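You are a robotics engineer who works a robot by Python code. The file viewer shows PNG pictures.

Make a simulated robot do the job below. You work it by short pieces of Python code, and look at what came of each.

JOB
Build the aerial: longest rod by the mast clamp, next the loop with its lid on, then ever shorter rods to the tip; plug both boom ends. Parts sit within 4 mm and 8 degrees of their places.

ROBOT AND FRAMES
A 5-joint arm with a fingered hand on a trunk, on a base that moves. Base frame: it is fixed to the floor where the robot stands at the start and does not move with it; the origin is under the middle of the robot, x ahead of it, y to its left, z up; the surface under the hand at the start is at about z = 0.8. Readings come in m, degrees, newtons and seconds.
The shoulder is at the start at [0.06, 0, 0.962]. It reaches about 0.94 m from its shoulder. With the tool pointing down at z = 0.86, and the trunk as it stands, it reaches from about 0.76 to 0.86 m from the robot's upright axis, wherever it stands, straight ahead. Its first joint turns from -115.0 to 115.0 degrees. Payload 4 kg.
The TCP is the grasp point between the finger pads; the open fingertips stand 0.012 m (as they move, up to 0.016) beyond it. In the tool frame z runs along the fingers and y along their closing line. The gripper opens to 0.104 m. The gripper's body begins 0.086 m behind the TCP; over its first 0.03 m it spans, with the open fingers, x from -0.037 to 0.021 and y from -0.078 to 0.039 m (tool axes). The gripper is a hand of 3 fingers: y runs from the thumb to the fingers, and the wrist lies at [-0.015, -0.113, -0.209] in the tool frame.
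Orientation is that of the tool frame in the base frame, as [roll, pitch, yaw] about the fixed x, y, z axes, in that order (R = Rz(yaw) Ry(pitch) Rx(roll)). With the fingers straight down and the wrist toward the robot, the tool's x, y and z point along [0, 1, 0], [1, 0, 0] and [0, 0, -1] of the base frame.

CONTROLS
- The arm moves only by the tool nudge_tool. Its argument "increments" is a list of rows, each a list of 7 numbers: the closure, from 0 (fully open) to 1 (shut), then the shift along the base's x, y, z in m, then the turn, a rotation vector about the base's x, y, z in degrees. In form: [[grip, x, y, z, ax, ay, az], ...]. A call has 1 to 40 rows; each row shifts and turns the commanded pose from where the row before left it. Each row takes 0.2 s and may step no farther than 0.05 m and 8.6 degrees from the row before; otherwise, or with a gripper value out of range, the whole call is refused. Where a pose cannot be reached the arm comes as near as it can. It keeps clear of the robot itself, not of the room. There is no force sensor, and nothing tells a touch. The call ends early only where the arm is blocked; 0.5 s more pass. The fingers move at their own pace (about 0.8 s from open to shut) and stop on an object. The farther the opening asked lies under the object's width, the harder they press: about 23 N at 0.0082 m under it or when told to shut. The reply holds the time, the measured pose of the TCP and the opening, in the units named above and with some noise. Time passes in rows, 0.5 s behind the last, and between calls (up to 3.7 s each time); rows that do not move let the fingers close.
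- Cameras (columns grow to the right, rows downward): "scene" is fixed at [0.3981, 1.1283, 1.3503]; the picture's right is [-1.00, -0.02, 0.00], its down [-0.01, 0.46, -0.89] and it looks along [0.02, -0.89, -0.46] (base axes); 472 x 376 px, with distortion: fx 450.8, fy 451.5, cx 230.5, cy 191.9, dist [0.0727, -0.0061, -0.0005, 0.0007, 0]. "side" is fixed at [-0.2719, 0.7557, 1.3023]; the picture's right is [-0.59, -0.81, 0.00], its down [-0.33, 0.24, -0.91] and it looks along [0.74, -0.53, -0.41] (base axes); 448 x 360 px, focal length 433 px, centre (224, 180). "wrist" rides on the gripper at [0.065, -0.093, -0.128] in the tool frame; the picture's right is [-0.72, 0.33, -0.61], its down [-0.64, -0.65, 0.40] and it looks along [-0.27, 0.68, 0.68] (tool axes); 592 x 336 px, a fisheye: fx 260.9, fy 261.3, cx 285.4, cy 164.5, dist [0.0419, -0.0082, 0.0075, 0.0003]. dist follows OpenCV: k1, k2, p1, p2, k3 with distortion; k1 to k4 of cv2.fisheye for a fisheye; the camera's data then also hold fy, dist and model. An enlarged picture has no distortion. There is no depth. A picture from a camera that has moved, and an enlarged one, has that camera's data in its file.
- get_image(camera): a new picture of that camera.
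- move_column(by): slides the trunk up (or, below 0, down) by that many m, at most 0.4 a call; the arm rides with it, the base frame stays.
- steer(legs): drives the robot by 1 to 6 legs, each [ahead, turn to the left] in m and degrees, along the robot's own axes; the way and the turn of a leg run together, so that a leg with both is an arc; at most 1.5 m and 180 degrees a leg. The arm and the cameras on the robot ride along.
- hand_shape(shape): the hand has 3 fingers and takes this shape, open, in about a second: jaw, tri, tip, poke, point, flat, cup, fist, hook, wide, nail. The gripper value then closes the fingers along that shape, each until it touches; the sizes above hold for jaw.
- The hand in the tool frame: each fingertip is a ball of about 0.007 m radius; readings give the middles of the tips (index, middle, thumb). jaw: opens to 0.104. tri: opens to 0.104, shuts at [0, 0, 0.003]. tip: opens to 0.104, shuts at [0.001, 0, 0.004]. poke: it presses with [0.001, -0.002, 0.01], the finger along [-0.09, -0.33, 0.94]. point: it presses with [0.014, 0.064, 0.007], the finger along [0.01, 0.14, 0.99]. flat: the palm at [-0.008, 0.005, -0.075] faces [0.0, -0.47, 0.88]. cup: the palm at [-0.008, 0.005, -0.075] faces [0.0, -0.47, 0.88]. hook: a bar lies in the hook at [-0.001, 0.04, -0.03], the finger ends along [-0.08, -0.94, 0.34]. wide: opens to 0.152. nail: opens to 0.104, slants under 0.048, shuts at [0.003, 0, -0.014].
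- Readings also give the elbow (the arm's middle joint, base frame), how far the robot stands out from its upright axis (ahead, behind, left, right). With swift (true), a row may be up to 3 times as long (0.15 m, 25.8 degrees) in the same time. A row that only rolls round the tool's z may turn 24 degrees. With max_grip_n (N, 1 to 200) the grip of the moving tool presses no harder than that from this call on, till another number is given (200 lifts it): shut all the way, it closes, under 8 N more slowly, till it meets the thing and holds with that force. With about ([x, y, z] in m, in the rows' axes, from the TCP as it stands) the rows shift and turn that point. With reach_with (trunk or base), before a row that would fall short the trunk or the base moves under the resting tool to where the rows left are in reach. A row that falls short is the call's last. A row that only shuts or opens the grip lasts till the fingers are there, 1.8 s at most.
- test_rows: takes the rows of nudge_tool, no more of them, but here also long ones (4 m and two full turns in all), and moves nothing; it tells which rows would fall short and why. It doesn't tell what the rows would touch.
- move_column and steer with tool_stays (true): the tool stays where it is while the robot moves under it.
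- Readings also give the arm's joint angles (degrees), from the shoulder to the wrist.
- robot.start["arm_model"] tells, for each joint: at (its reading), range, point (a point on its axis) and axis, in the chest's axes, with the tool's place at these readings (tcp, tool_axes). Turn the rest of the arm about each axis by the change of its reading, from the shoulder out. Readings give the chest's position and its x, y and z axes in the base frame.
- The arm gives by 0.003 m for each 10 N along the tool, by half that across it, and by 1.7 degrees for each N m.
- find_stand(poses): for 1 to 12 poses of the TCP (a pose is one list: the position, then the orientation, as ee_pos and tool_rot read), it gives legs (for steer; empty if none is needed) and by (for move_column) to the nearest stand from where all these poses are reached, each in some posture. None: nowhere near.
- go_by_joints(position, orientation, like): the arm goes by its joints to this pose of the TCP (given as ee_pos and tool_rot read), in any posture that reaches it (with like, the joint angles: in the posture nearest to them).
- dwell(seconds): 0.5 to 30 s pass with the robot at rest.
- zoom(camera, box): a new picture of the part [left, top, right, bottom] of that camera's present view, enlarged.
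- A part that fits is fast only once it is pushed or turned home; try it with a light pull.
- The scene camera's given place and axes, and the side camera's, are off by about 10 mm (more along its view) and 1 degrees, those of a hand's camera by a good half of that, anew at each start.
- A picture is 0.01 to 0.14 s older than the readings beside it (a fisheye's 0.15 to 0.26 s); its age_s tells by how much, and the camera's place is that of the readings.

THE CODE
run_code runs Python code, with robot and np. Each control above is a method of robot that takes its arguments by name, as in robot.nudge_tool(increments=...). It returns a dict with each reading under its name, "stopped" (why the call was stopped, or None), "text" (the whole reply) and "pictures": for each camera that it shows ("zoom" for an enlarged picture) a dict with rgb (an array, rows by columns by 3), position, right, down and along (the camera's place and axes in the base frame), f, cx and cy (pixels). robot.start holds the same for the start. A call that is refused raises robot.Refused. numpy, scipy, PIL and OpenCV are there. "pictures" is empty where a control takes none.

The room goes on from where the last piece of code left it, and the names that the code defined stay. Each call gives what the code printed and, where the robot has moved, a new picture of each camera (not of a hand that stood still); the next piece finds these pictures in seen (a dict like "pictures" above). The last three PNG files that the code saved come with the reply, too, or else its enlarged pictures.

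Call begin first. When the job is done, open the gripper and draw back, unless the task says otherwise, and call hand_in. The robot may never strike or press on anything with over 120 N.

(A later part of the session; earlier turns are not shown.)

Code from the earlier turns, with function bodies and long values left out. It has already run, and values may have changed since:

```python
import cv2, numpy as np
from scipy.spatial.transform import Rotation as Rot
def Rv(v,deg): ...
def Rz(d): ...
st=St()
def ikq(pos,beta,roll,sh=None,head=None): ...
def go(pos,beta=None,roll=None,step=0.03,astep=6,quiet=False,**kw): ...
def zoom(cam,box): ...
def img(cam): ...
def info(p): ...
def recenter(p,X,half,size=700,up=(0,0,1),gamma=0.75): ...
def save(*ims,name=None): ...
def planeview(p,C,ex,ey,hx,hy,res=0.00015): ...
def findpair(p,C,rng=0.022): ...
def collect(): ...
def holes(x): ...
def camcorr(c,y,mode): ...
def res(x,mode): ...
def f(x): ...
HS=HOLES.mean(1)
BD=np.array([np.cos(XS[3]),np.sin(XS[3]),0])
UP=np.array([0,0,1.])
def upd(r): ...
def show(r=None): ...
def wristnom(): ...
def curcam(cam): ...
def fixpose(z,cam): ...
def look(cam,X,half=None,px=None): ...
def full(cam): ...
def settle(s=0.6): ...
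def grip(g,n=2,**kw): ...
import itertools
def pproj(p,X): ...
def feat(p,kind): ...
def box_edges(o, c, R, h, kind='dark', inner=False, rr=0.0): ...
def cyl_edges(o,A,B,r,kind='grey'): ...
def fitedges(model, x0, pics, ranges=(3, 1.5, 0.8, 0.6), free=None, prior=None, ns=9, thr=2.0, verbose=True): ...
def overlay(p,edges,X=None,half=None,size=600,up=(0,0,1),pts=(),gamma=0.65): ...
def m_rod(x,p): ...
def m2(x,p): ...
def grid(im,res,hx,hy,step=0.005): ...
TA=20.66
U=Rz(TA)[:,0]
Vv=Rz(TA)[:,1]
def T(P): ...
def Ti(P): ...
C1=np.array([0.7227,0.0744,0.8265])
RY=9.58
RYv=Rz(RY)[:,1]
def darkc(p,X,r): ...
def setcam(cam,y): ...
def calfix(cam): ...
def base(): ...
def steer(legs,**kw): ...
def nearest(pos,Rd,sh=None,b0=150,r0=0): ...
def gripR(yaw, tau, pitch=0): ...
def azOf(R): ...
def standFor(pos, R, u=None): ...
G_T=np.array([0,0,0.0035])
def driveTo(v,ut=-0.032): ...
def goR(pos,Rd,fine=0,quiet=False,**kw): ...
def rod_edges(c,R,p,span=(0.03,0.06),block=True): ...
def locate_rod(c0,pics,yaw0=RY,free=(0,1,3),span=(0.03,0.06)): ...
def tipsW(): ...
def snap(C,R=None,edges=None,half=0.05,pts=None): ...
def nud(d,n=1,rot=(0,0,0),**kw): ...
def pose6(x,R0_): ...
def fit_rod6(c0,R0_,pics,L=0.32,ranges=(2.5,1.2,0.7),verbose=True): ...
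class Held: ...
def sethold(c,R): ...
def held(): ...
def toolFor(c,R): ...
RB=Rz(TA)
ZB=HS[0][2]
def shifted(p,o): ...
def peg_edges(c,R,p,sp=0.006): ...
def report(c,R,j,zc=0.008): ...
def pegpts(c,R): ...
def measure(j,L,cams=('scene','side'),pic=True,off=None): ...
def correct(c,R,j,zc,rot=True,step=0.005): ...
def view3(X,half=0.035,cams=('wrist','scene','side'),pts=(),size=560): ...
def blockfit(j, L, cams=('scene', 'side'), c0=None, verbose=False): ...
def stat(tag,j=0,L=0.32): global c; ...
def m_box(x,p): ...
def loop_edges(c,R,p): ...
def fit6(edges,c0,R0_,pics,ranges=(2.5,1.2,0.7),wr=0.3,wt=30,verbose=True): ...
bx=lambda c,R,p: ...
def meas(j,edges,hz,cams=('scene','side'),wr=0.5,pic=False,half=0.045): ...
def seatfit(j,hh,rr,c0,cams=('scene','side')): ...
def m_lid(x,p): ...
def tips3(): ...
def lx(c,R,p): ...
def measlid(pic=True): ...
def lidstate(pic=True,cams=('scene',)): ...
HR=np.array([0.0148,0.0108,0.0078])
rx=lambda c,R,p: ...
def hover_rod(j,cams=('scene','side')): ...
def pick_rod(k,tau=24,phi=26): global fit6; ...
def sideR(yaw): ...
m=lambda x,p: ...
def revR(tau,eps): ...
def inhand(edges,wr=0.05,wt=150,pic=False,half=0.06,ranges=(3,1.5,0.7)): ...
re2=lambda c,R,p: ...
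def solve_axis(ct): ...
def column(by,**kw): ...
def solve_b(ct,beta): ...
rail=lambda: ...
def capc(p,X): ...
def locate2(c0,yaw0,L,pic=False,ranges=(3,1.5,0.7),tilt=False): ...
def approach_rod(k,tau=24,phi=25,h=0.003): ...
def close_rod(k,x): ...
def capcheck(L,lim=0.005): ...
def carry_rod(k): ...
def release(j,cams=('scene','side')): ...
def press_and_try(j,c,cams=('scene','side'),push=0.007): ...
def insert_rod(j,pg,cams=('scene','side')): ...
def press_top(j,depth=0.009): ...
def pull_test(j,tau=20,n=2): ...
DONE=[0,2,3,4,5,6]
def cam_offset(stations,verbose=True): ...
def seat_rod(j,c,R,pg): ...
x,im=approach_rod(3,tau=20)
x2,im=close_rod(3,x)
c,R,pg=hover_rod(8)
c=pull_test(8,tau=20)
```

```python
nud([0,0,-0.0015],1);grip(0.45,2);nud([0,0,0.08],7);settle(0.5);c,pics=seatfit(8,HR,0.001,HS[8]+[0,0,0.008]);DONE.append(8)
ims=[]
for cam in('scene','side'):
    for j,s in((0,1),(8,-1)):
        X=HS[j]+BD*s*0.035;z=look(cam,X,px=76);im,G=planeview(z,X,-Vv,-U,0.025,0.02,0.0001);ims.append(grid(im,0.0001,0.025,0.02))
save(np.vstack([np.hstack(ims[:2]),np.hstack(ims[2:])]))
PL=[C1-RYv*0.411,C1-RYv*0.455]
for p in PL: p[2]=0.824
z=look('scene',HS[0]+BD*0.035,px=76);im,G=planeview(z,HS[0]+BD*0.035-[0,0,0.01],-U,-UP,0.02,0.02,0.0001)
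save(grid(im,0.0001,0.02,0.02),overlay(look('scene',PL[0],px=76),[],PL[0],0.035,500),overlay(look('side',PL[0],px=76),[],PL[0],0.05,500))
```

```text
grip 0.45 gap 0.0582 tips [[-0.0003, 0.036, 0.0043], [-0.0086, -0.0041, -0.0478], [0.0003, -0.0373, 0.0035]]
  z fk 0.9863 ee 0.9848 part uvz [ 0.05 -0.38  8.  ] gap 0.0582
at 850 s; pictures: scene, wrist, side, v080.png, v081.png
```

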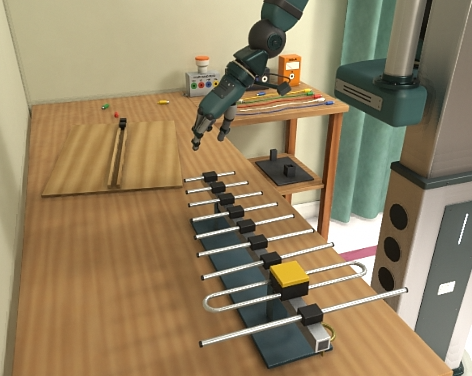

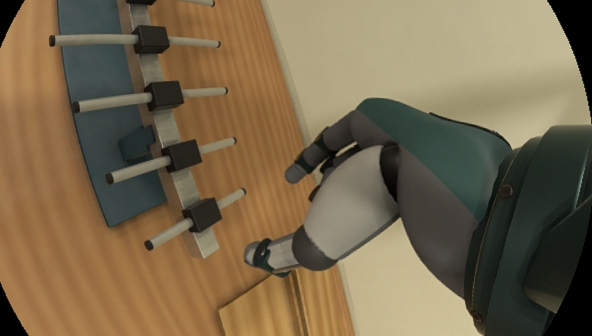

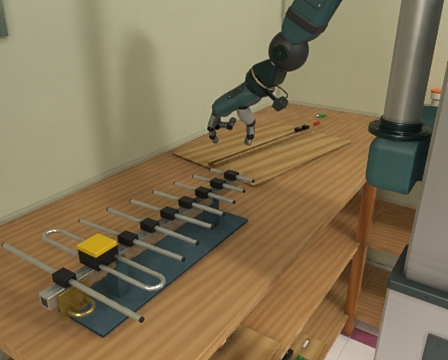

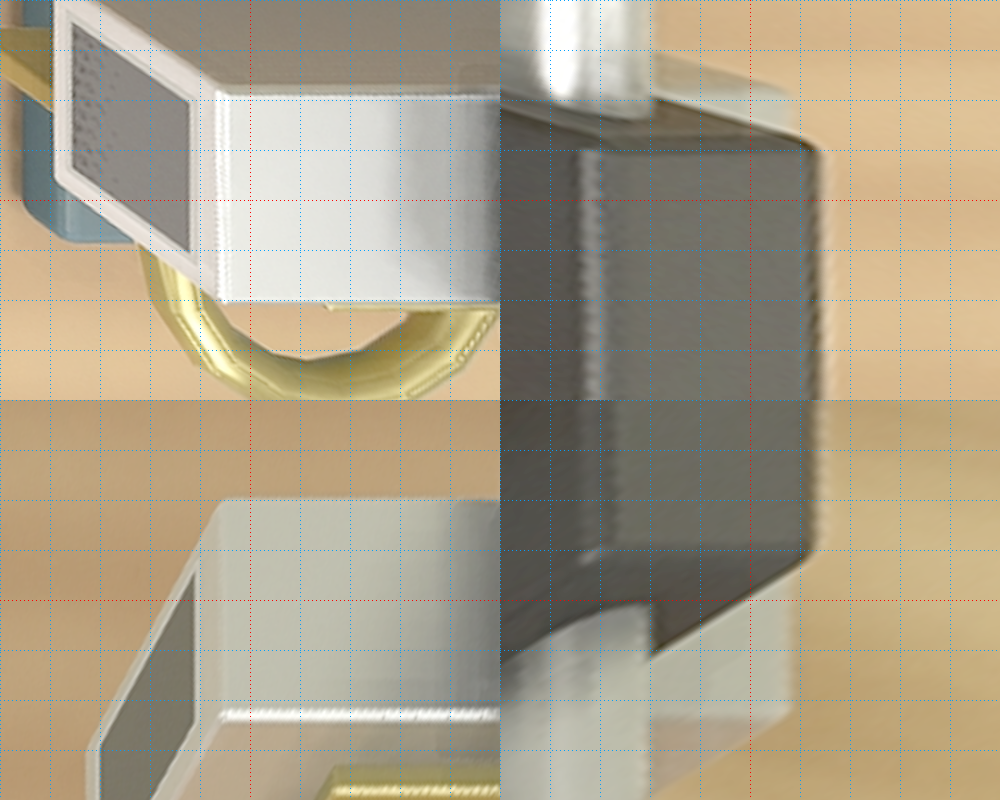

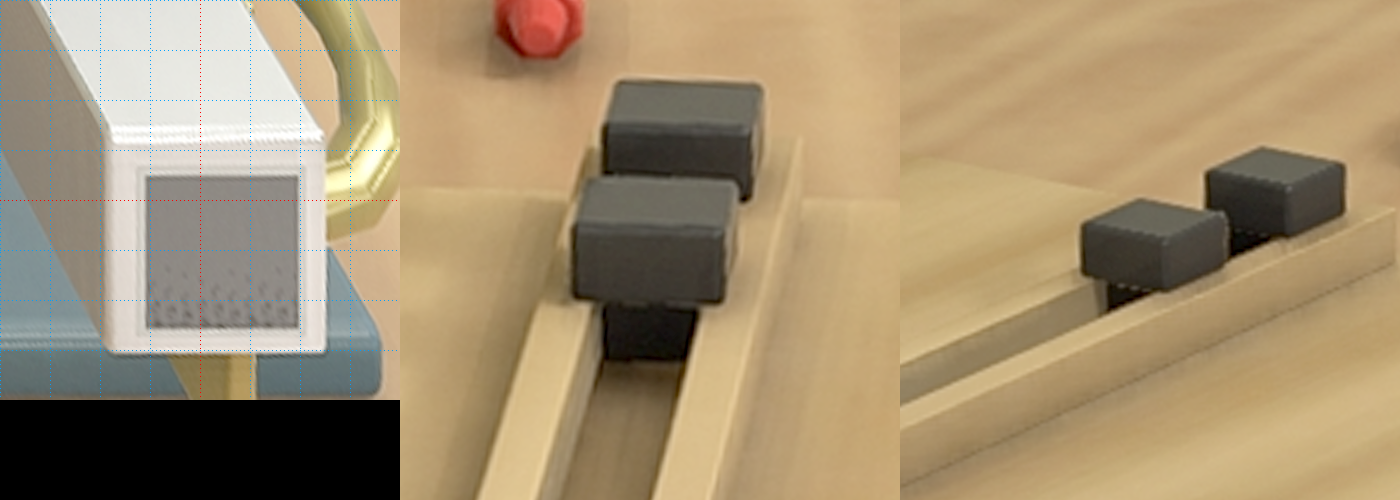

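```python
for p in PL: p[2]=0.8247
Rg=gripR(RY,17);v=standFor(PL[0],Rg);print(v)
driveTo(v);grip(0.58,1)
b,ro,e=nearest(PL[0],Rg);print(ikq(PL[0],b,ro),ikq(PL[0]+[0,0,0.05],b,ro))
goR(PL[0]+[-0.06,0.02,0.14],Rg,quiet=True);goR(PL[0]+[0,0,0.045],Rg);settle(0.7)
PP=[look('wrist',PL[0],0.05),look('scene',PL[0],px=76),look('side',PL[0],px=76)]
mp=lambda x,p:box_edges(np.array(p['position']),x[:3],Rz(x[3]),x[4:7]/2,rr=0.001)
xp=fitedges(mp,np.r_[PL[0],RY,0.0216,0.0216,0.0116],PP[:1],free=(0,1,3));print(xp)
xq=fitedges(mp,xp,PP[:1],free=(0,1,4,5,6),ranges=(0.8,0.6));print(xq)
R=Rz(RY)
im,G=planeview(PP[1],PL[0]+R@[0,0.011,0],-R[:,0],-UP,0.025,0.025,0.0001)
im2,G=planeview(PP[1],PL[0]+R@[0,0.0065,0],-R[:,0],-UP,0.025,0.025,0.0001)
save(overlay(PP[0],mp(xp,PP[0]),xp[:3],0.03,600),grid(im,0.0001,0.025,0.025),grid(im2,0.0001,0.025,0.025))
```

```text
-0.11089571392902897
steer [[np.float64(0.20210637782241392), 0]] -> u,v,hd [ -0.0342  -0.1104 -90.4527] [0.0084, -0.1171, -69.8] stop None
grip 0.58 gap 0.0442 tips [[-0.0004, 0.029, 0.0039], [-0.0089, -0.0041, -0.047], [0.0003, -0.0297, 0.0029]]
[-58.1892  86.0041  37.6664  16.1217 -26.9094] [-58.1892  78.0542  45.1312  16.607  -26.9094]
at [ 0.7916 -0.3309  0.8697] err mm [ 0.5 -0.1 -0. ] ee-fk [ 1.5 -0.7  0.9] rot err [-0.07 -0.06  0.1 ] q [-58.2  78.9  44.3  16.5 -27. ] gap 0.0444 
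fit n 54 inl 53 rms 0.11
[ 0.7907 -0.3323  0.8247  9.8708  0.0216  0.0216  0.0116]
fit n 54 inl 54 rms 0.07
[ 0.7907 -0.3323  0.8247  9.8708  0.0216  0.0213  0.0117]
at 858 s; pictures: scene, wrist, side, v082.png
```

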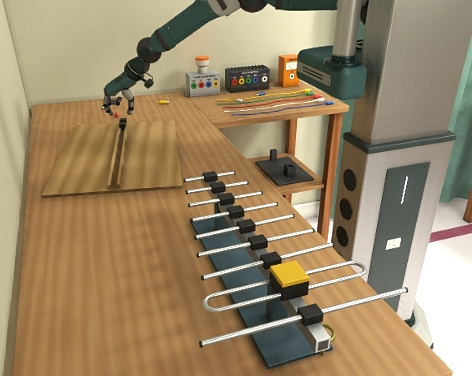

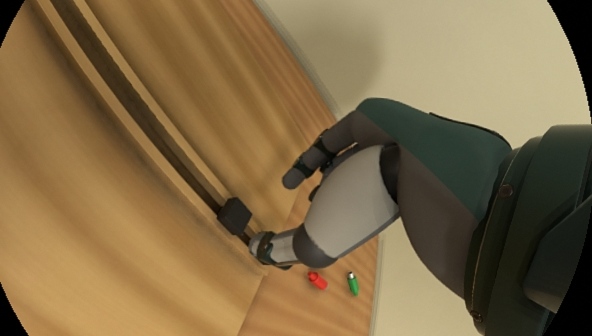

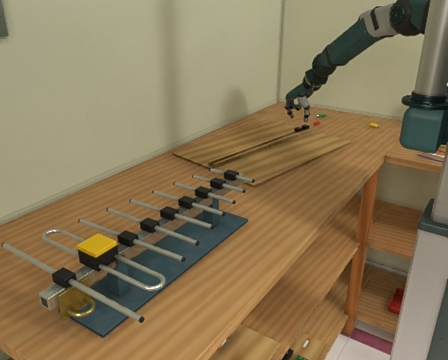

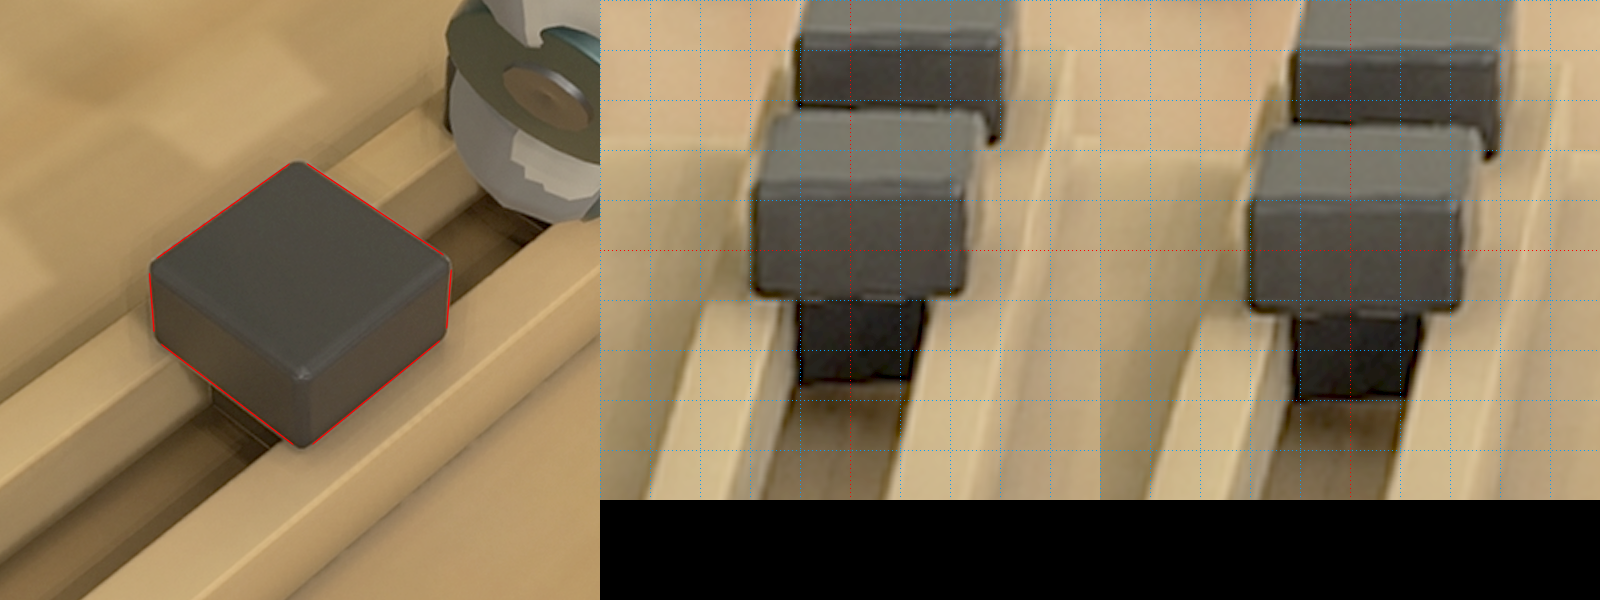

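```python
HP=np.array([0.0108,0.0107,0.0058])
px_=lambda c,R,p:box_edges(np.array(p['position']),c,R,HP,rr=0.001)
def plug_all(c,R,p): return px_(c,R,p)+box_edges(np.array(p['position']),c+R@[0,0,-0.011],R,np.array([0.0066,0.0066,0.005]))
def loc_plug(c0,yaw=RY):
    z=look('wrist',c0,0.045);m=lambda x,p:px_(x[:3],Rz(x[3]),p)
    x=fitedges(m,np.r_[c0,yaw],[z],free=(0,1));print(' plug',x);return x,z
def grab_plug(xp,Rg):
    Pg=xp[:3]+[0,0,0.0025]-Rg@G_T
    goR(Pg+[0,0,0.015],Rg,step=0.012,quiet=True);goR(Pg,Rg,step=0.005);settle(0.6)
    for i in range(3):
        xp,z=loc_plug(xp[:3]);e=xp[:3]+[0,0,0.0025]-(st.pos+st.R@G_T);print(' err',(e@Rz(RY)*1000).round(1))
        if np.abs(e).max()<0.0011 or i==2: break
        nud(e,2);settle(0.6)
    sethold(xp[:3],Rz(RY))
    grip(1.0,1,max_grip_n=4);settle(1.0);grip(1.0,2,max_grip_n=8)
    nud([0,0,0.005],3);settle(2.0)
    c,R,im=inhand(px_,wr=0.1,wt=300,half=0.035)
    ps=[look('scene',c,px=76),look('side',c,px=76)]
    save(im,*[overlay(p,plug_all(*held(),p),c,0.035,500,pts=tipsW()) for p in ps])
grab_plug(xp,Rg)
```

```text
at [ 0.7908 -0.3308  0.8297] err mm [ 0.2  0.6 -0.9] ee-fk [ 1.2 -1.3 -0.4] rot err [-0.09 -0.16  0.1 ] q [-58.2  84.9  39.1  15.6 -27. ] gap 0.0444 
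fit n 54 inl 54 rms 0.06
 plug [ 0.791  -0.3315  0.8247  9.58  ]
 err [0.1 0.3 0.2]
grip 1.0 gap 0.0176 tips [[-0.0006, 0.0148, 0.0036], [-0.0089, -0.0033, -0.0517], [0.0004, -0.0183, 0.0031]]
grip 1.0 gap 0.0172 tips [[-0.0006, 0.0148, 0.0036], [-0.0073, -0.0019, -0.0578], [0.0001, -0.0163, 0.0033]]
fit n 37 inl 35 rms 0.09
in-hand change [0.3 0.1 0.1] [-0.1  2.2 -0.5] gap 0.0172
at 867 s; pictures: scene, wrist, side, v083.png
```

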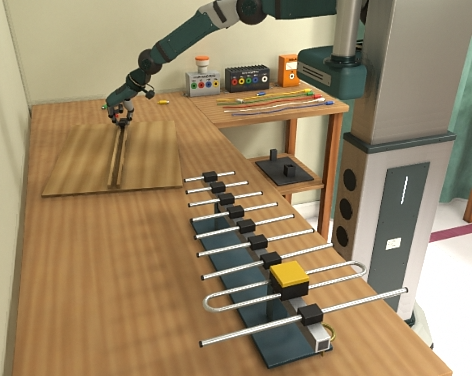

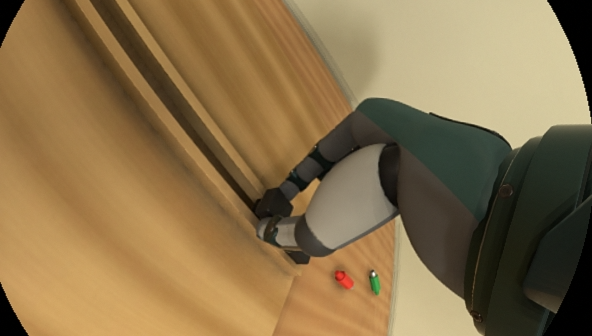

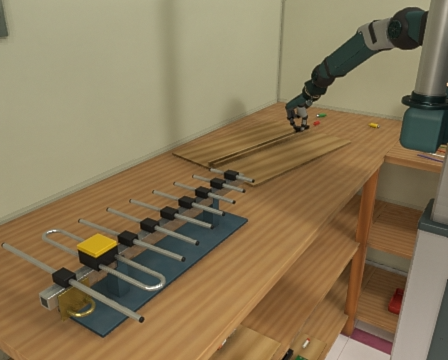

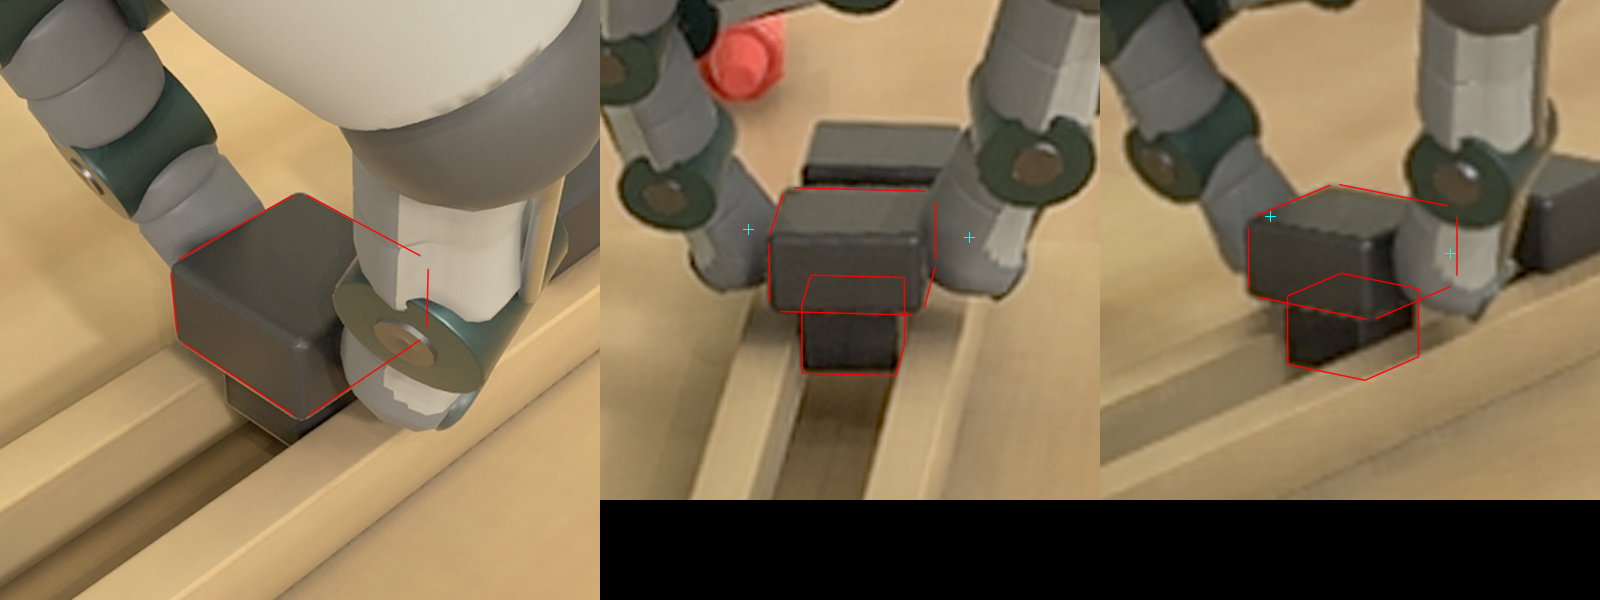

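```python
def plug_low(c,R):
    P=[c+R@(np.array(s)*[0.0105,0.0105,0.0057]) for s in itertools.product((-1,1),repeat=3)]+[c+R@[a*0.0066,b*0.0066,-0.016] for a in(-1,1) for b in(-1,1)]
    return np.array(P)[:,2].min()
def to_laydown(spot,tau=-54):
    nud([0,0,0.02],4);go(st.pos+Ti([-0.06,0.04,0.04]),step=0.02,quiet=True)
    Rd=gripR(TA-30,tau);Pd=Ti([spot[0],spot[1],0.815]);v=standFor(Pd,Rd);print('stand',v);assert v>-0.27
    go(Ti([0.45,T(st.pos)[1]+0.1,0.89]),143,0,step=0.02,quiet=True)
    driveTo(v)
    b,ro,e=nearest(Pd,Rd,None,120,70);print(b,ro,e,ikq(Pd,b,ro))
    go(Pd+[0,0,0.07],140,20,step=0.02,quiet=True);go(Pd+[0,0,0.06],b,ro,astep=5,quiet=True);go(Pd+[0,0,0.025],b,ro,step=0.01);settle(0.6)
    c,R,im=inhand(px_,wr=0.1,wt=300,half=0.035);print('stem dir',T(-R[:,2]),'low',plug_low(c,R))
    ps=[look('scene',c,px=110),look('side',c,px=110)]
    save(im,*[overlay(p,plug_all(c,R,p),c,0.08,600) for p in ps]);return c,R
c,R=to_laydown((0.42,-0.12))
```

```text
stand -0.2391730949409529
steer [[np.float64(0.12870700965757342), 0]] -> u,v,hd [ -0.0357  -0.2405 -90.4419] [0.0525, -0.2343, -69.8] stop None
117.99722934374726 66.41505027837515 [0.0233 0.0181 0.0554] [-107.5429   72.0366  122.5399  -76.5793   66.4151]
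t 881.9 fk [0.4351 0.0353 0.8402] ee [0.4359, 0.0349, 0.8412] rot [179.7, -54.3, 80.9] gap 0.0192 q [-107.5   67.7  126.1  -76.1   66.4] b 117.7 chest [ 0.0518 -0.2373  1.2089] hd -69.78 stop None
  err mm [-0.2683 -0.5913  0.1713] deg [ 0.1573 -0.2286 -0.0271]
fit n 36 inl 34 rms 0.06
in-hand change [0.1 0.8 0.2] [ 0.3  0.8 -0.6] gap 0.0192
stem dir [ 0.4613  0.8298 -0.314 ] low 0.8275473236192916
at 882 s; pictures: scene, wrist, side, v084.png
```

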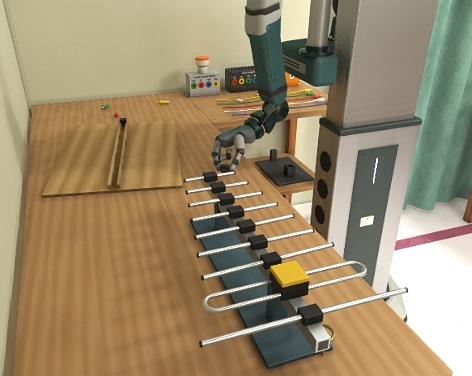

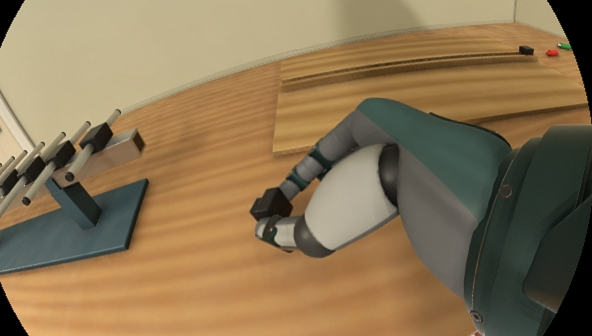

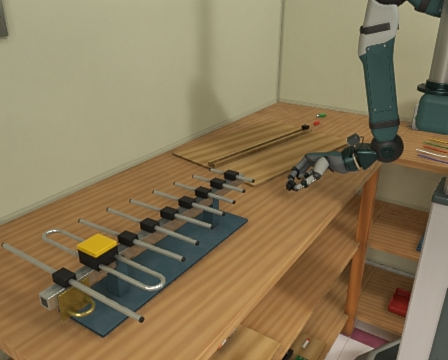

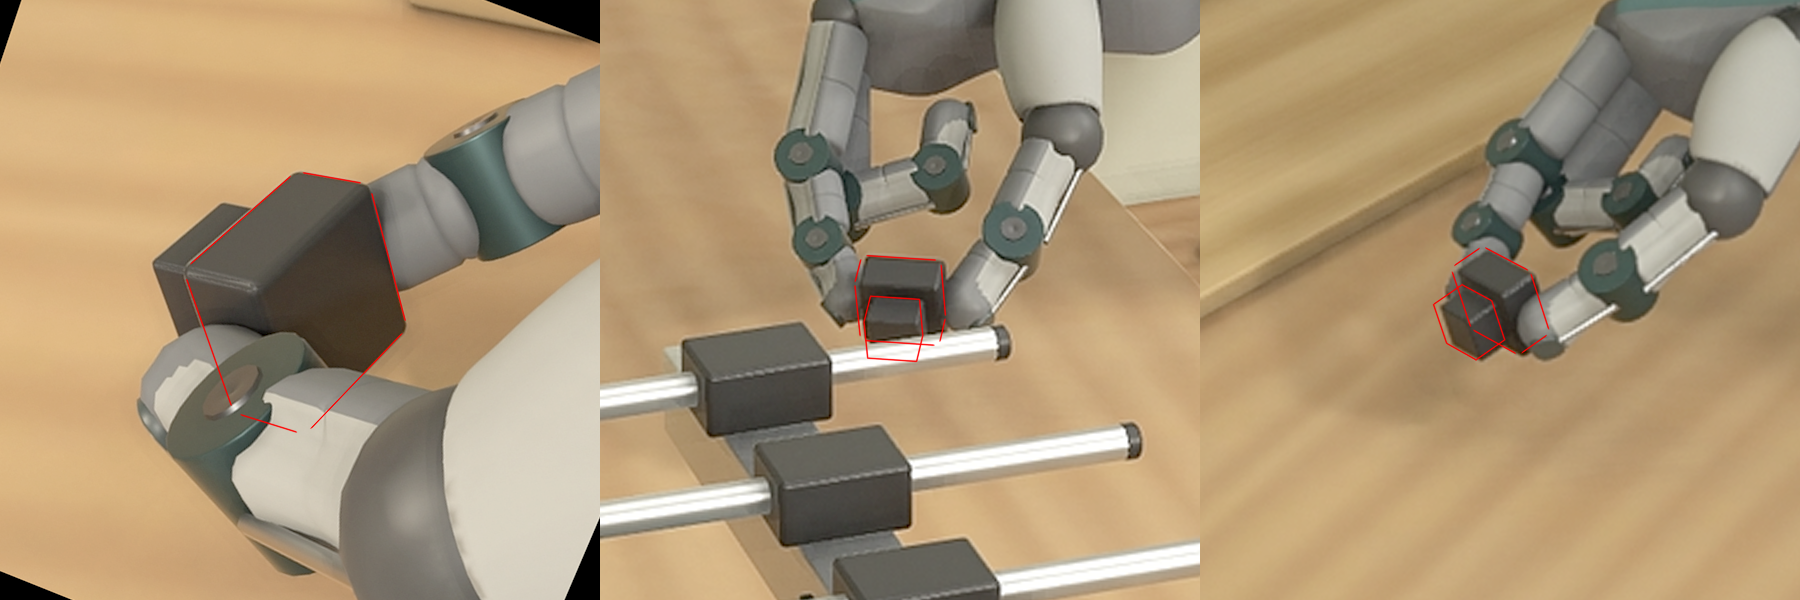

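```python
def laydown(c,R):
    d=plug_low(c,R)-0.7998
    nud([0,0,-(d-0.005)],5);settle(0.5);z0=st.pos[2];nud([0,0,-0.005],4);settle(0.5);print('last step',(z0-st.pos[2])*1000)
    cc=held()[0];a=look('side',cc,px=76)
    st.grip=0.76;upd(robot.nudge_tool(increments=[[0.8,0,0,0,0,0,0],[0.76,0,0,0,0,0,0]]));grip(0.62,2);settle(0.5)
    nud(-st.R[:,2]*0.02+[0,0,0.02],4);settle(0.5)
    ps=[a,look('wrist',cc,0.05),look('side',cc,px=76),look('scene',cc,px=76)]
    save(*[overlay(p,[],cc,0.04,480) for p in ps]);return cc,ps
cc,ps=laydown(c,R);Rlay=R.copy()
```

```text
last step 5.156944729456159
grip 0.62 gap 0.0391 tips [[0.0001, 0.0268, 0.0031], [-0.0085, -0.004, -0.0474], [0.0002, -0.0267, 0.0026]]
at 890 s; pictures: scene, wrist, side, v085.png
```

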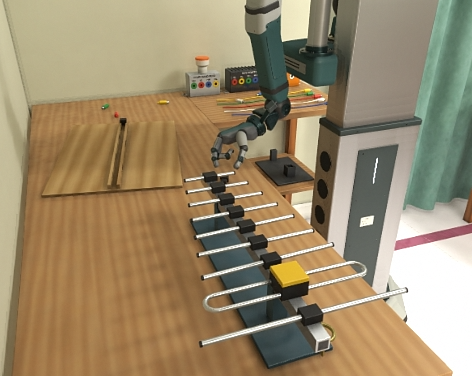

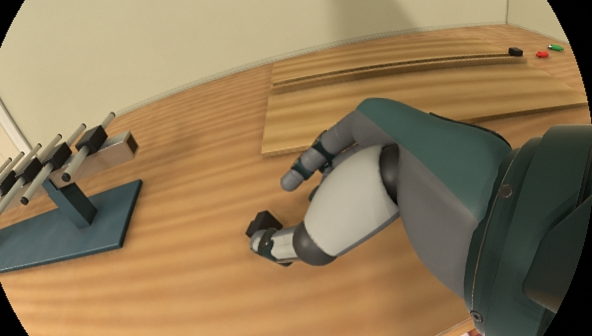

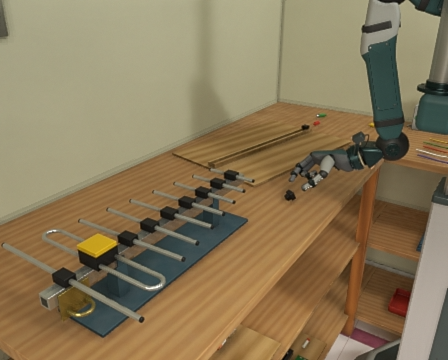

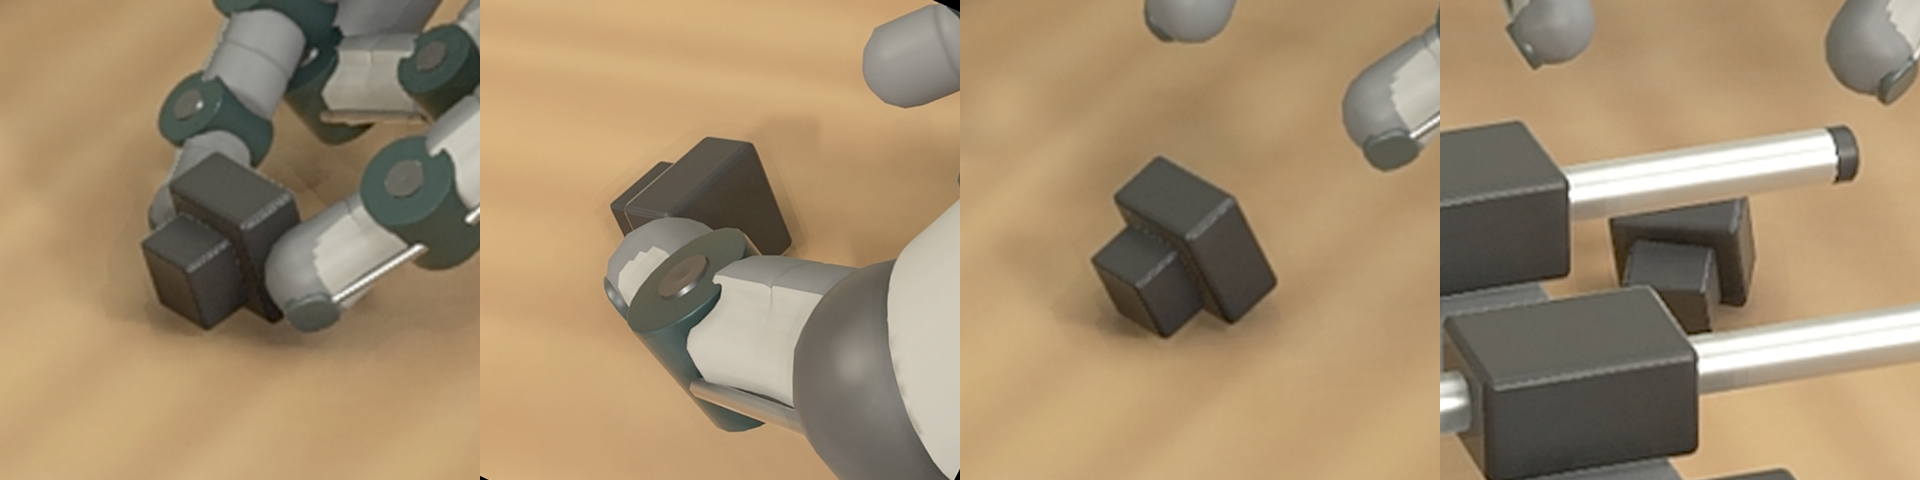

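```python
HSt=np.array([0.0065,0.0065,0.0051])
def plug_segs(c,R,p,n=3):
    o=np.array(p['position']);boxes=[(c,HP,0.001),(c+R@[0,0,-0.0109],HSt,0.0006)]
    hulls=[cv2.convexHull(pproj(p,[cb+R@(np.array(s)*h) for s in itertools.product((-1,1),repeat=3)]).astype(np.float32)) for cb,h,rr in boxes]
    mm=p['f']/((c-o)@p['along'])*0.001;out=[]
    for i,(cb,h,rr) in enumerate(boxes):
        for A,B,C_,k in box_edges(o,cb,R,h,rr=rr):
            for t in range(n):
                a=A+(B-A)*t/n;b=A+(B-A)*(t+1)/n
                if all(cv2.pointPolygonTest(hulls[1-i],tuple(map(float,q)),True)<-0.4*mm for q in pproj(p,[a*0.9+b*0.1,a*0.1+b*0.9])): out.append((R.T@(a-c),R.T@(b-c),R.T@(cb-c)))
    return out
def fit_plug(c0,R0_,pics,wr=0.05,wt=30,passes=((3,1.5),(1.0,0.6)),rot=True):
    c,R=c0,R0_
    for rg in passes:
        for p in pics: p['_segs']=plug_segs(c,R,p)
        def m(x,p):
            cc,RR=pose6(x,R0_);return [(cc+RR@a,cc+RR@b,cc+RR@i,'dark') for a,b,i in p['_segs']]
        x0=np.r_[c,np.degrees(Rot.from_matrix(R@R0_.T).as_rotvec())]
        x=fitedges(m,x0,pics,ranges=rg,ns=3,free=None if rot else(0,1,2),prior=lambda x:np.r_[(x[:3]-c0)*wt,x[3:]*wr],verbose=rg is passes[-1]);c,R=pose6(x,R0_)
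    return c,R
def pe(c,R,p): return [(c+R@a,c+R@b) for a,b,i in plug_segs(c,R,p)]
def restR(yaw,tilt=24): return Rv(Rz(yaw)[:,0],90-tilt)@Rz(yaw)
print(T(-restR(TA-30)[:,2]))
go(st.pos+[0,0,0.10],step=0.02,quiet=True);go(Ti([0.43,-0.16,0.99]),143,0,quiet=True)
c0=cc+Ti([0.001,0.002,-0.001]);c0[2]=0.8125
pics=[look('side',c0,px=76),look('wrist',c0,0.04)]
cP,RP=fit_plug(c0,restR(TA-30),pics,wr=0.1,passes=((5,3,1.5),(1.0,0.6)));print(T(cP),T(-RP[:,2]),T(RP[:,0]))
save(*[overlay(p,pe(cP,RP,p),cP,0.03,500) for p in pics])
```

```text
[ 0.4568  0.7912 -0.4067]
fit n 97 inl 77 rms 0.08
[ 0.4242 -0.1136  0.8126] [ 0.4226  0.7877 -0.4484] [ 0.8783 -0.4779 -0.0117]
at 892 s; pictures: scene, wrist, side, v086.png
```

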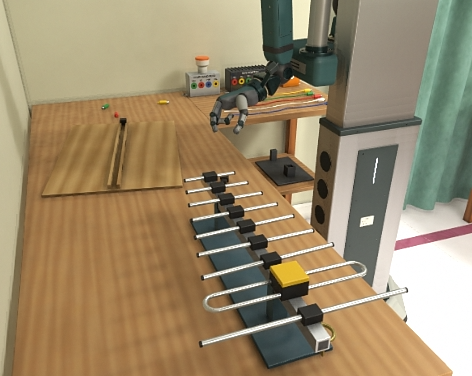

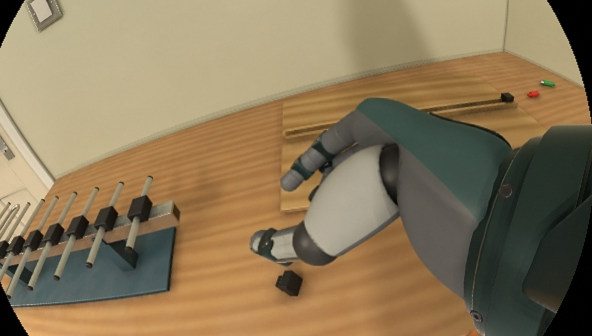

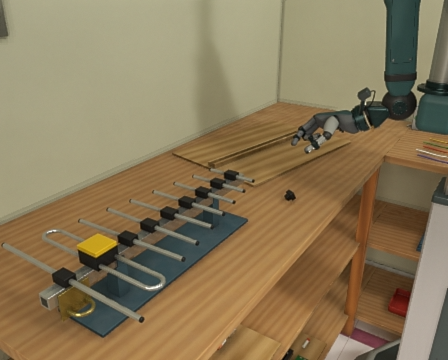

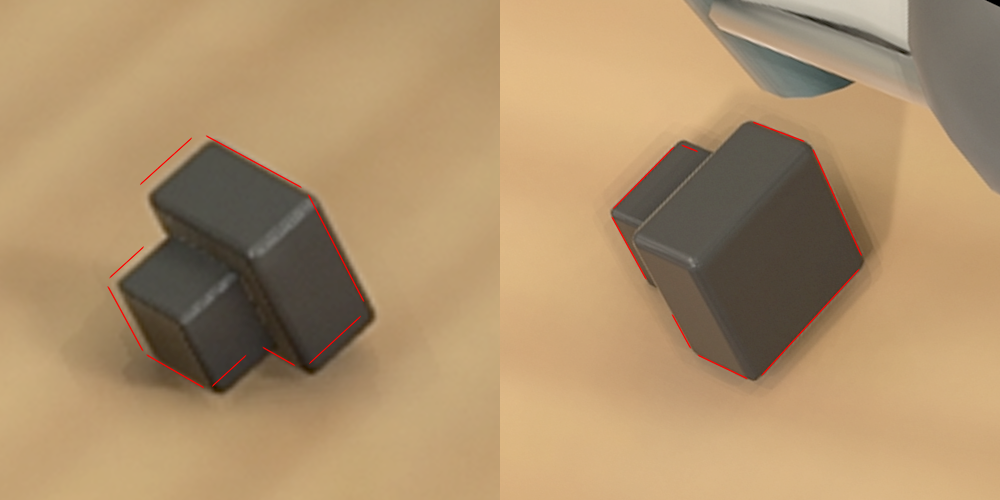

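```python
def fit_rest(c0,yaw0,tilt0,pics,free=(0,1)):
    x=np.r_[c0,yaw0,tilt0]
    for rg in((3,1.5),(1.0,0.6)):
        for p in pics: p['_segs']=plug_segs(x[:3],restR(x[3],x[4]),p)
        def m(x,p):
            RR=restR(x[3],x[4]);return [(x[:3]+RR@a,x[:3]+RR@b,x[:3]+RR@i,'dark') for a,b,i in p['_segs']]
        x=fitedges(m,x,pics,ranges=rg,ns=3,free=free,verbose=rg[0]<2)
    print(' rest',T(x[:3]),'yaw %.1f tilt %.1f'%(x[3]-TA,x[4]));return x
xr=np.r_[cP,TA-28.5,26];xr[2]=0.8122
def pick2(xr,Rg,pre=None):
    driveTo(standFor(xr[:3],Rg));grip(0.58,1)
    if pre: pre()
    goR(xr[:3]+[0,0,0.17],Rg,quiet=True);goR(xr[:3]+[0,0,0.045],Rg,step=0.02);settle(0.7)
    xr=fit_rest(xr[:3],xr[3],xr[4],[look('wrist',xr[:3],0.04)],free=(0,1,3,4))
    def tgt(xr): return xr[:3]+restR(xr[3],xr[4])@[0,0,0.0012]
    Pg=tgt(xr)-Rg@G_T
    goR(Pg+[0,0,0.015],Rg,step=0.012,quiet=True);goR(Pg,Rg,step=0.005);settle(0.6)
    for i in range(3):
        z=look('wrist',xr[:3],0.04);xr=fit_rest(xr[:3],xr[3],xr[4],[z]);e=tgt(xr)-(st.pos+st.R@G_T);print(' err',(e@Rz(xr[3])*1000).round(1))
        if np.abs(e).max()<0.001 or i==2: break
        nud(e,2);settle(0.6)
    RP=restR(xr[3],xr[4]);sethold(xr[:3],RP)
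    ps=[z,look('side',xr[:3],px=76),look('scene',xr[:3],px=76)]
    save(*[overlay(p,pe(xr[:3],RP,p),xr[:3],0.04,560,pts=tipsW()) for p in ps]);return xr
Rg=gripR(xr[3],13);print(standFor(xr[:3],Rg))
xr=pick2(xr,Rg)
```

```text
0.4055131634004059
steer [[np.float64(-0.6458016033863623), 0]] -> u,v,hd [ -0.0291   0.4073 -90.6069] [-0.1709, 0.3671, -69.9] stop None
grip 0.58 gap 0.0421 tips [[0.0007, 0.0278, 0.0034], [-0.0085, -0.004, -0.0474], [-0.0003, -0.029, 0.0022]]
at [0.436  0.043  0.8569] err mm [-1.  -0.3 -0.3] ee-fk [-0.5 -0.8 -0.8] rot err [-0.28  0.03 -0.15] q [-45.   59.7  89.1  -7.8 -21.4] gap 0.0426 
fit n 67 inl 64 rms 0.16
 rest [ 0.4237 -0.1152  0.8122] yaw -29.5 tilt 26.5
at [0.437  0.0412 0.8154] err mm [-0.  -0.2 -0.7] ee-fk [ 2.1 -0.5  0.7] rot err [-0.34  0.07 -0.17] q [-44.9  65.7  85.3 -10.  -21.5] gap 0.0426 
fit n 60 inl 49 rms 0.15
 rest [ 0.4239 -0.1136  0.8122] yaw -29.5 tilt 26.5
 err [-1.4  0.7  0.4]
fit n 66 inl 50 rms 0.15
 rest [ 0.4232 -0.1132  0.8122] yaw -29.5 tilt 26.5
 err [-0.4  0.2  0.4]
at 908 s; pictures: scene, wrist, side, v087.png
```

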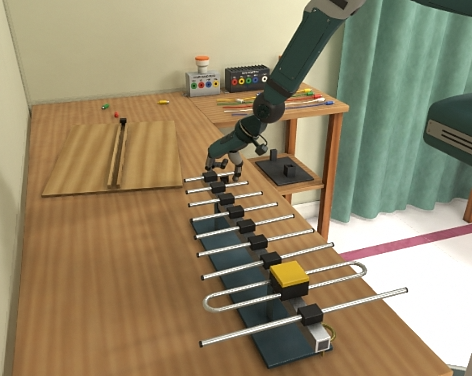

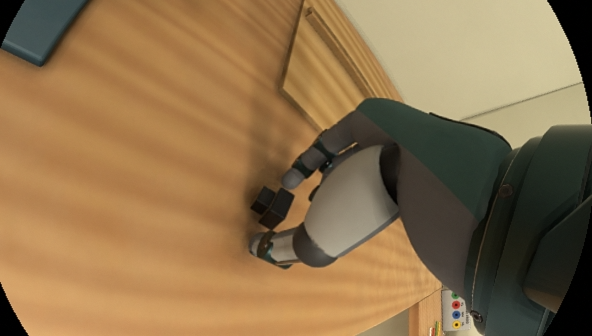

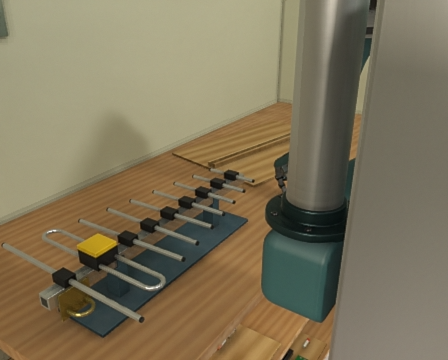

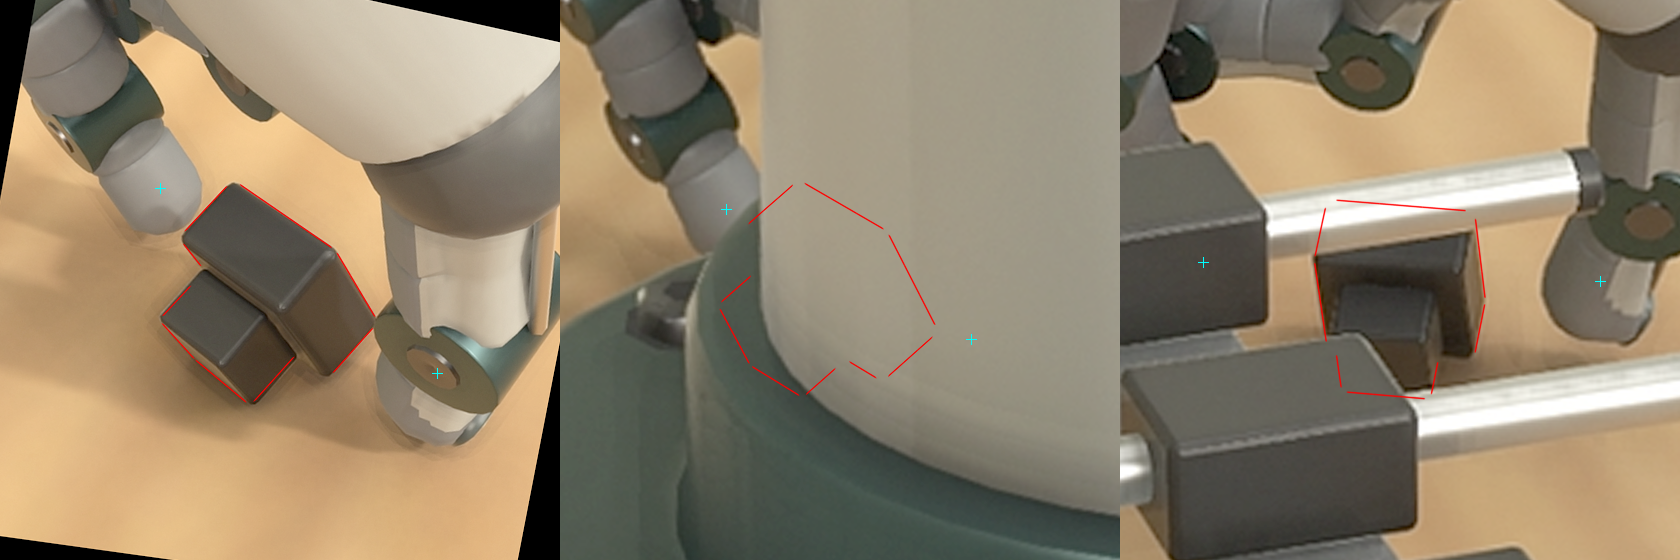

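```python
def plug_inhand(extra=(),wr=0.1,wt=200):
    c,R=held();ps=[look('wrist',c,0.04)]+[look(cam,c,px=76) for cam in extra]
    c2,R2=fit_plug(c,R,ps,wr=wr,wt=wt,passes=((2,1.2),(0.8,0.6)))
    print('in-hand change',((c2-c)@R*1000).round(1),np.degrees(Rot.from_matrix(R.T@R2).as_rotvec()).round(1),'gap',st.r['finger_gap'])
    return c2,R2,[overlay(p,pe(c2,R2,p),c2,0.035,560) for p in ps]
grip(1.0,1,max_grip_n=4);settle(1.0);grip(1.0,2,max_grip_n=10)
nud([0,0,0.006],3);settle(1.0);c,R,im1=plug_inhand()
settle(4.0);c,R,im2=plug_inhand();save(*im1,*im2)
```

```text
grip 1.0 gap 0.017 tips [[0.0, 0.0146, 0.0041], [-0.0084, -0.0041, -0.0501], [-0.0006, -0.0186, 0.0028]]
grip 1.0 gap 0.0176 tips [[0.0011, 0.0146, 0.0049], [-0.0089, -0.0026, -0.0566], [-0.0002, -0.017, 0.0028]]
fit n 49 inl 44 rms 0.14
in-hand change [-2.7  5.4 -0.2] [-5.8  1.2 -4.6] gap 0.0175
fit n 60 inl 48 rms 0.10
in-hand change [-0.1  0.1  0.1] [-0.3  0.5 -4.2] gap 0.016
at 917 s; pictures: scene, wrist, side, v088.png
```

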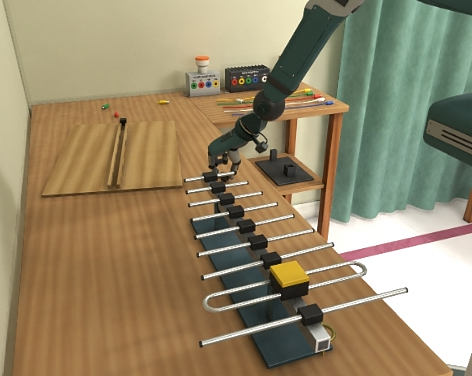

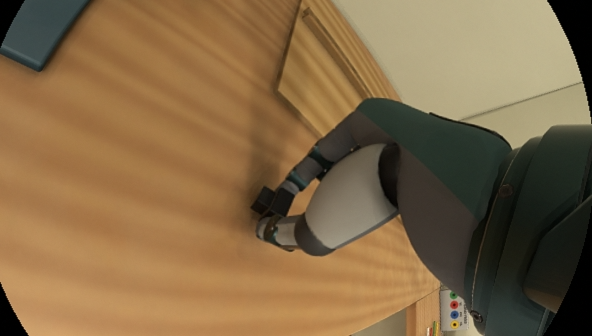

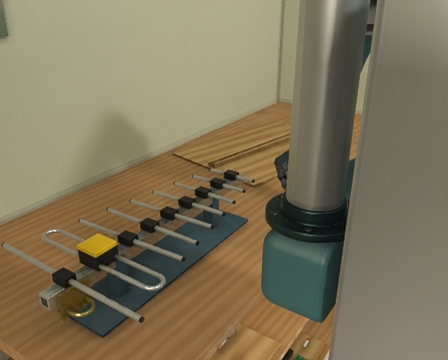

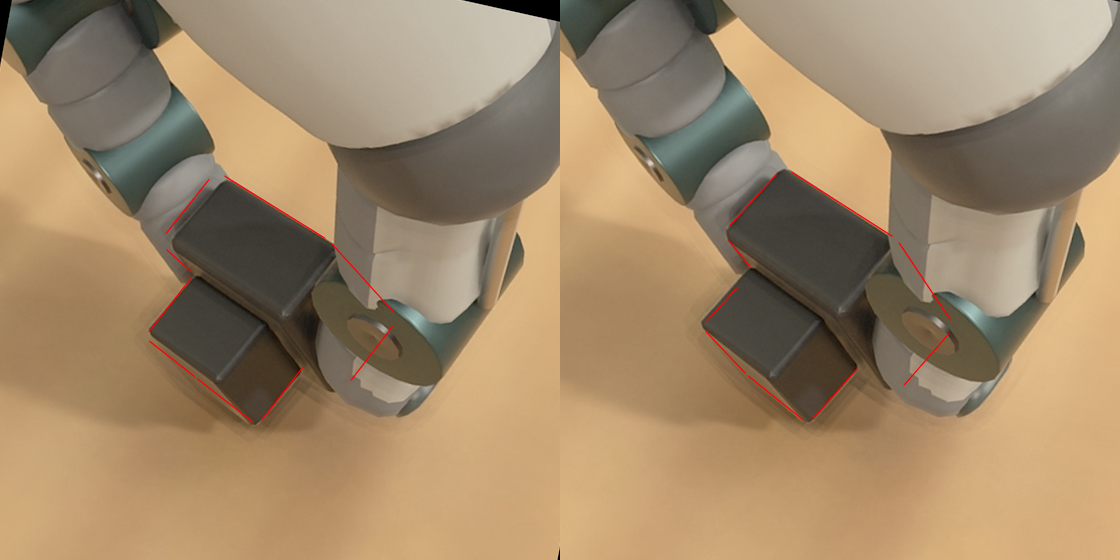

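```python
ZA=ZB-0.011
ETIP=HS[8]-BD*0.0395;ETIP[2]=ZA
RT=restR(TA,0);print(T(-RT[:,2]))
nud([0,0,0.03],4);go(st.pos+[0,0,0.07],step=0.02,quiet=True)
Pt,Rt=toolFor(ETIP-BD*0.006,RT);v=standFor(Pt,Rt);print(v)
driveTo(v)
Pt,Rt=toolFor(ETIP-BD*(0.016+0.018),RT)
goR(Pt-BD*0.06+[0,0,0.03],Rt,step=0.02);goR(Pt,Rt,step=0.012);settle(0.8)
c,R=held()
def boom_edges(E,sgn,p):
    # end part of the boom, 25 mm long; sgn=+1 if the boom runs on toward +BD
    o=np.array(p['position']);return box_edges(o,E+sgn*BD*0.0125,RB,np.array([0.011,0.0125,0.011]),kind='grey')
o,got=cam_offset([]);print(T(o)*1000,got)
X=ETIP-BD*0.015
pics=[shifted(look('wrist',X,0.05),o),look('scene',X,px=76),look('side',X,px=76)]
save(*[overlay(p,pe(c+o,R,p)+boom_edges(ETIP,1,p),X,0.04,620) for p in pics])
```

```text
[-0.  1.  0.]
-0.1506351844268589
steer [[np.float64(0.5575975850388123), 0]] -> u,v,hd [ -0.035   -0.1468 -90.6666] [0.0217, -0.1521, -69.9] stop None
at [0.5128 0.0836 0.9148] err mm [ 0.6 -1.5  1.3] ee-fk [-0.9 -0.5 -1.6] rot err [-4.02 -2.14 -3.46] q [-99.1  43.4 114.1 -16.4  13.8] gap 0.016 
at [0.4909 0.1422 0.8836] err mm [-0.2  0.8  0. ] ee-fk [-0.9 -0.2 -0.9] rot err [-1.24 -0.98 -1.12] q [-105.1   49.4  109.9  -18.7   18.5] gap 0.016 
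[-0.6937  0.6058 -1.3917] [6, 7, 8]
at 931 s; pictures: scene, wrist, side, v089.png
```

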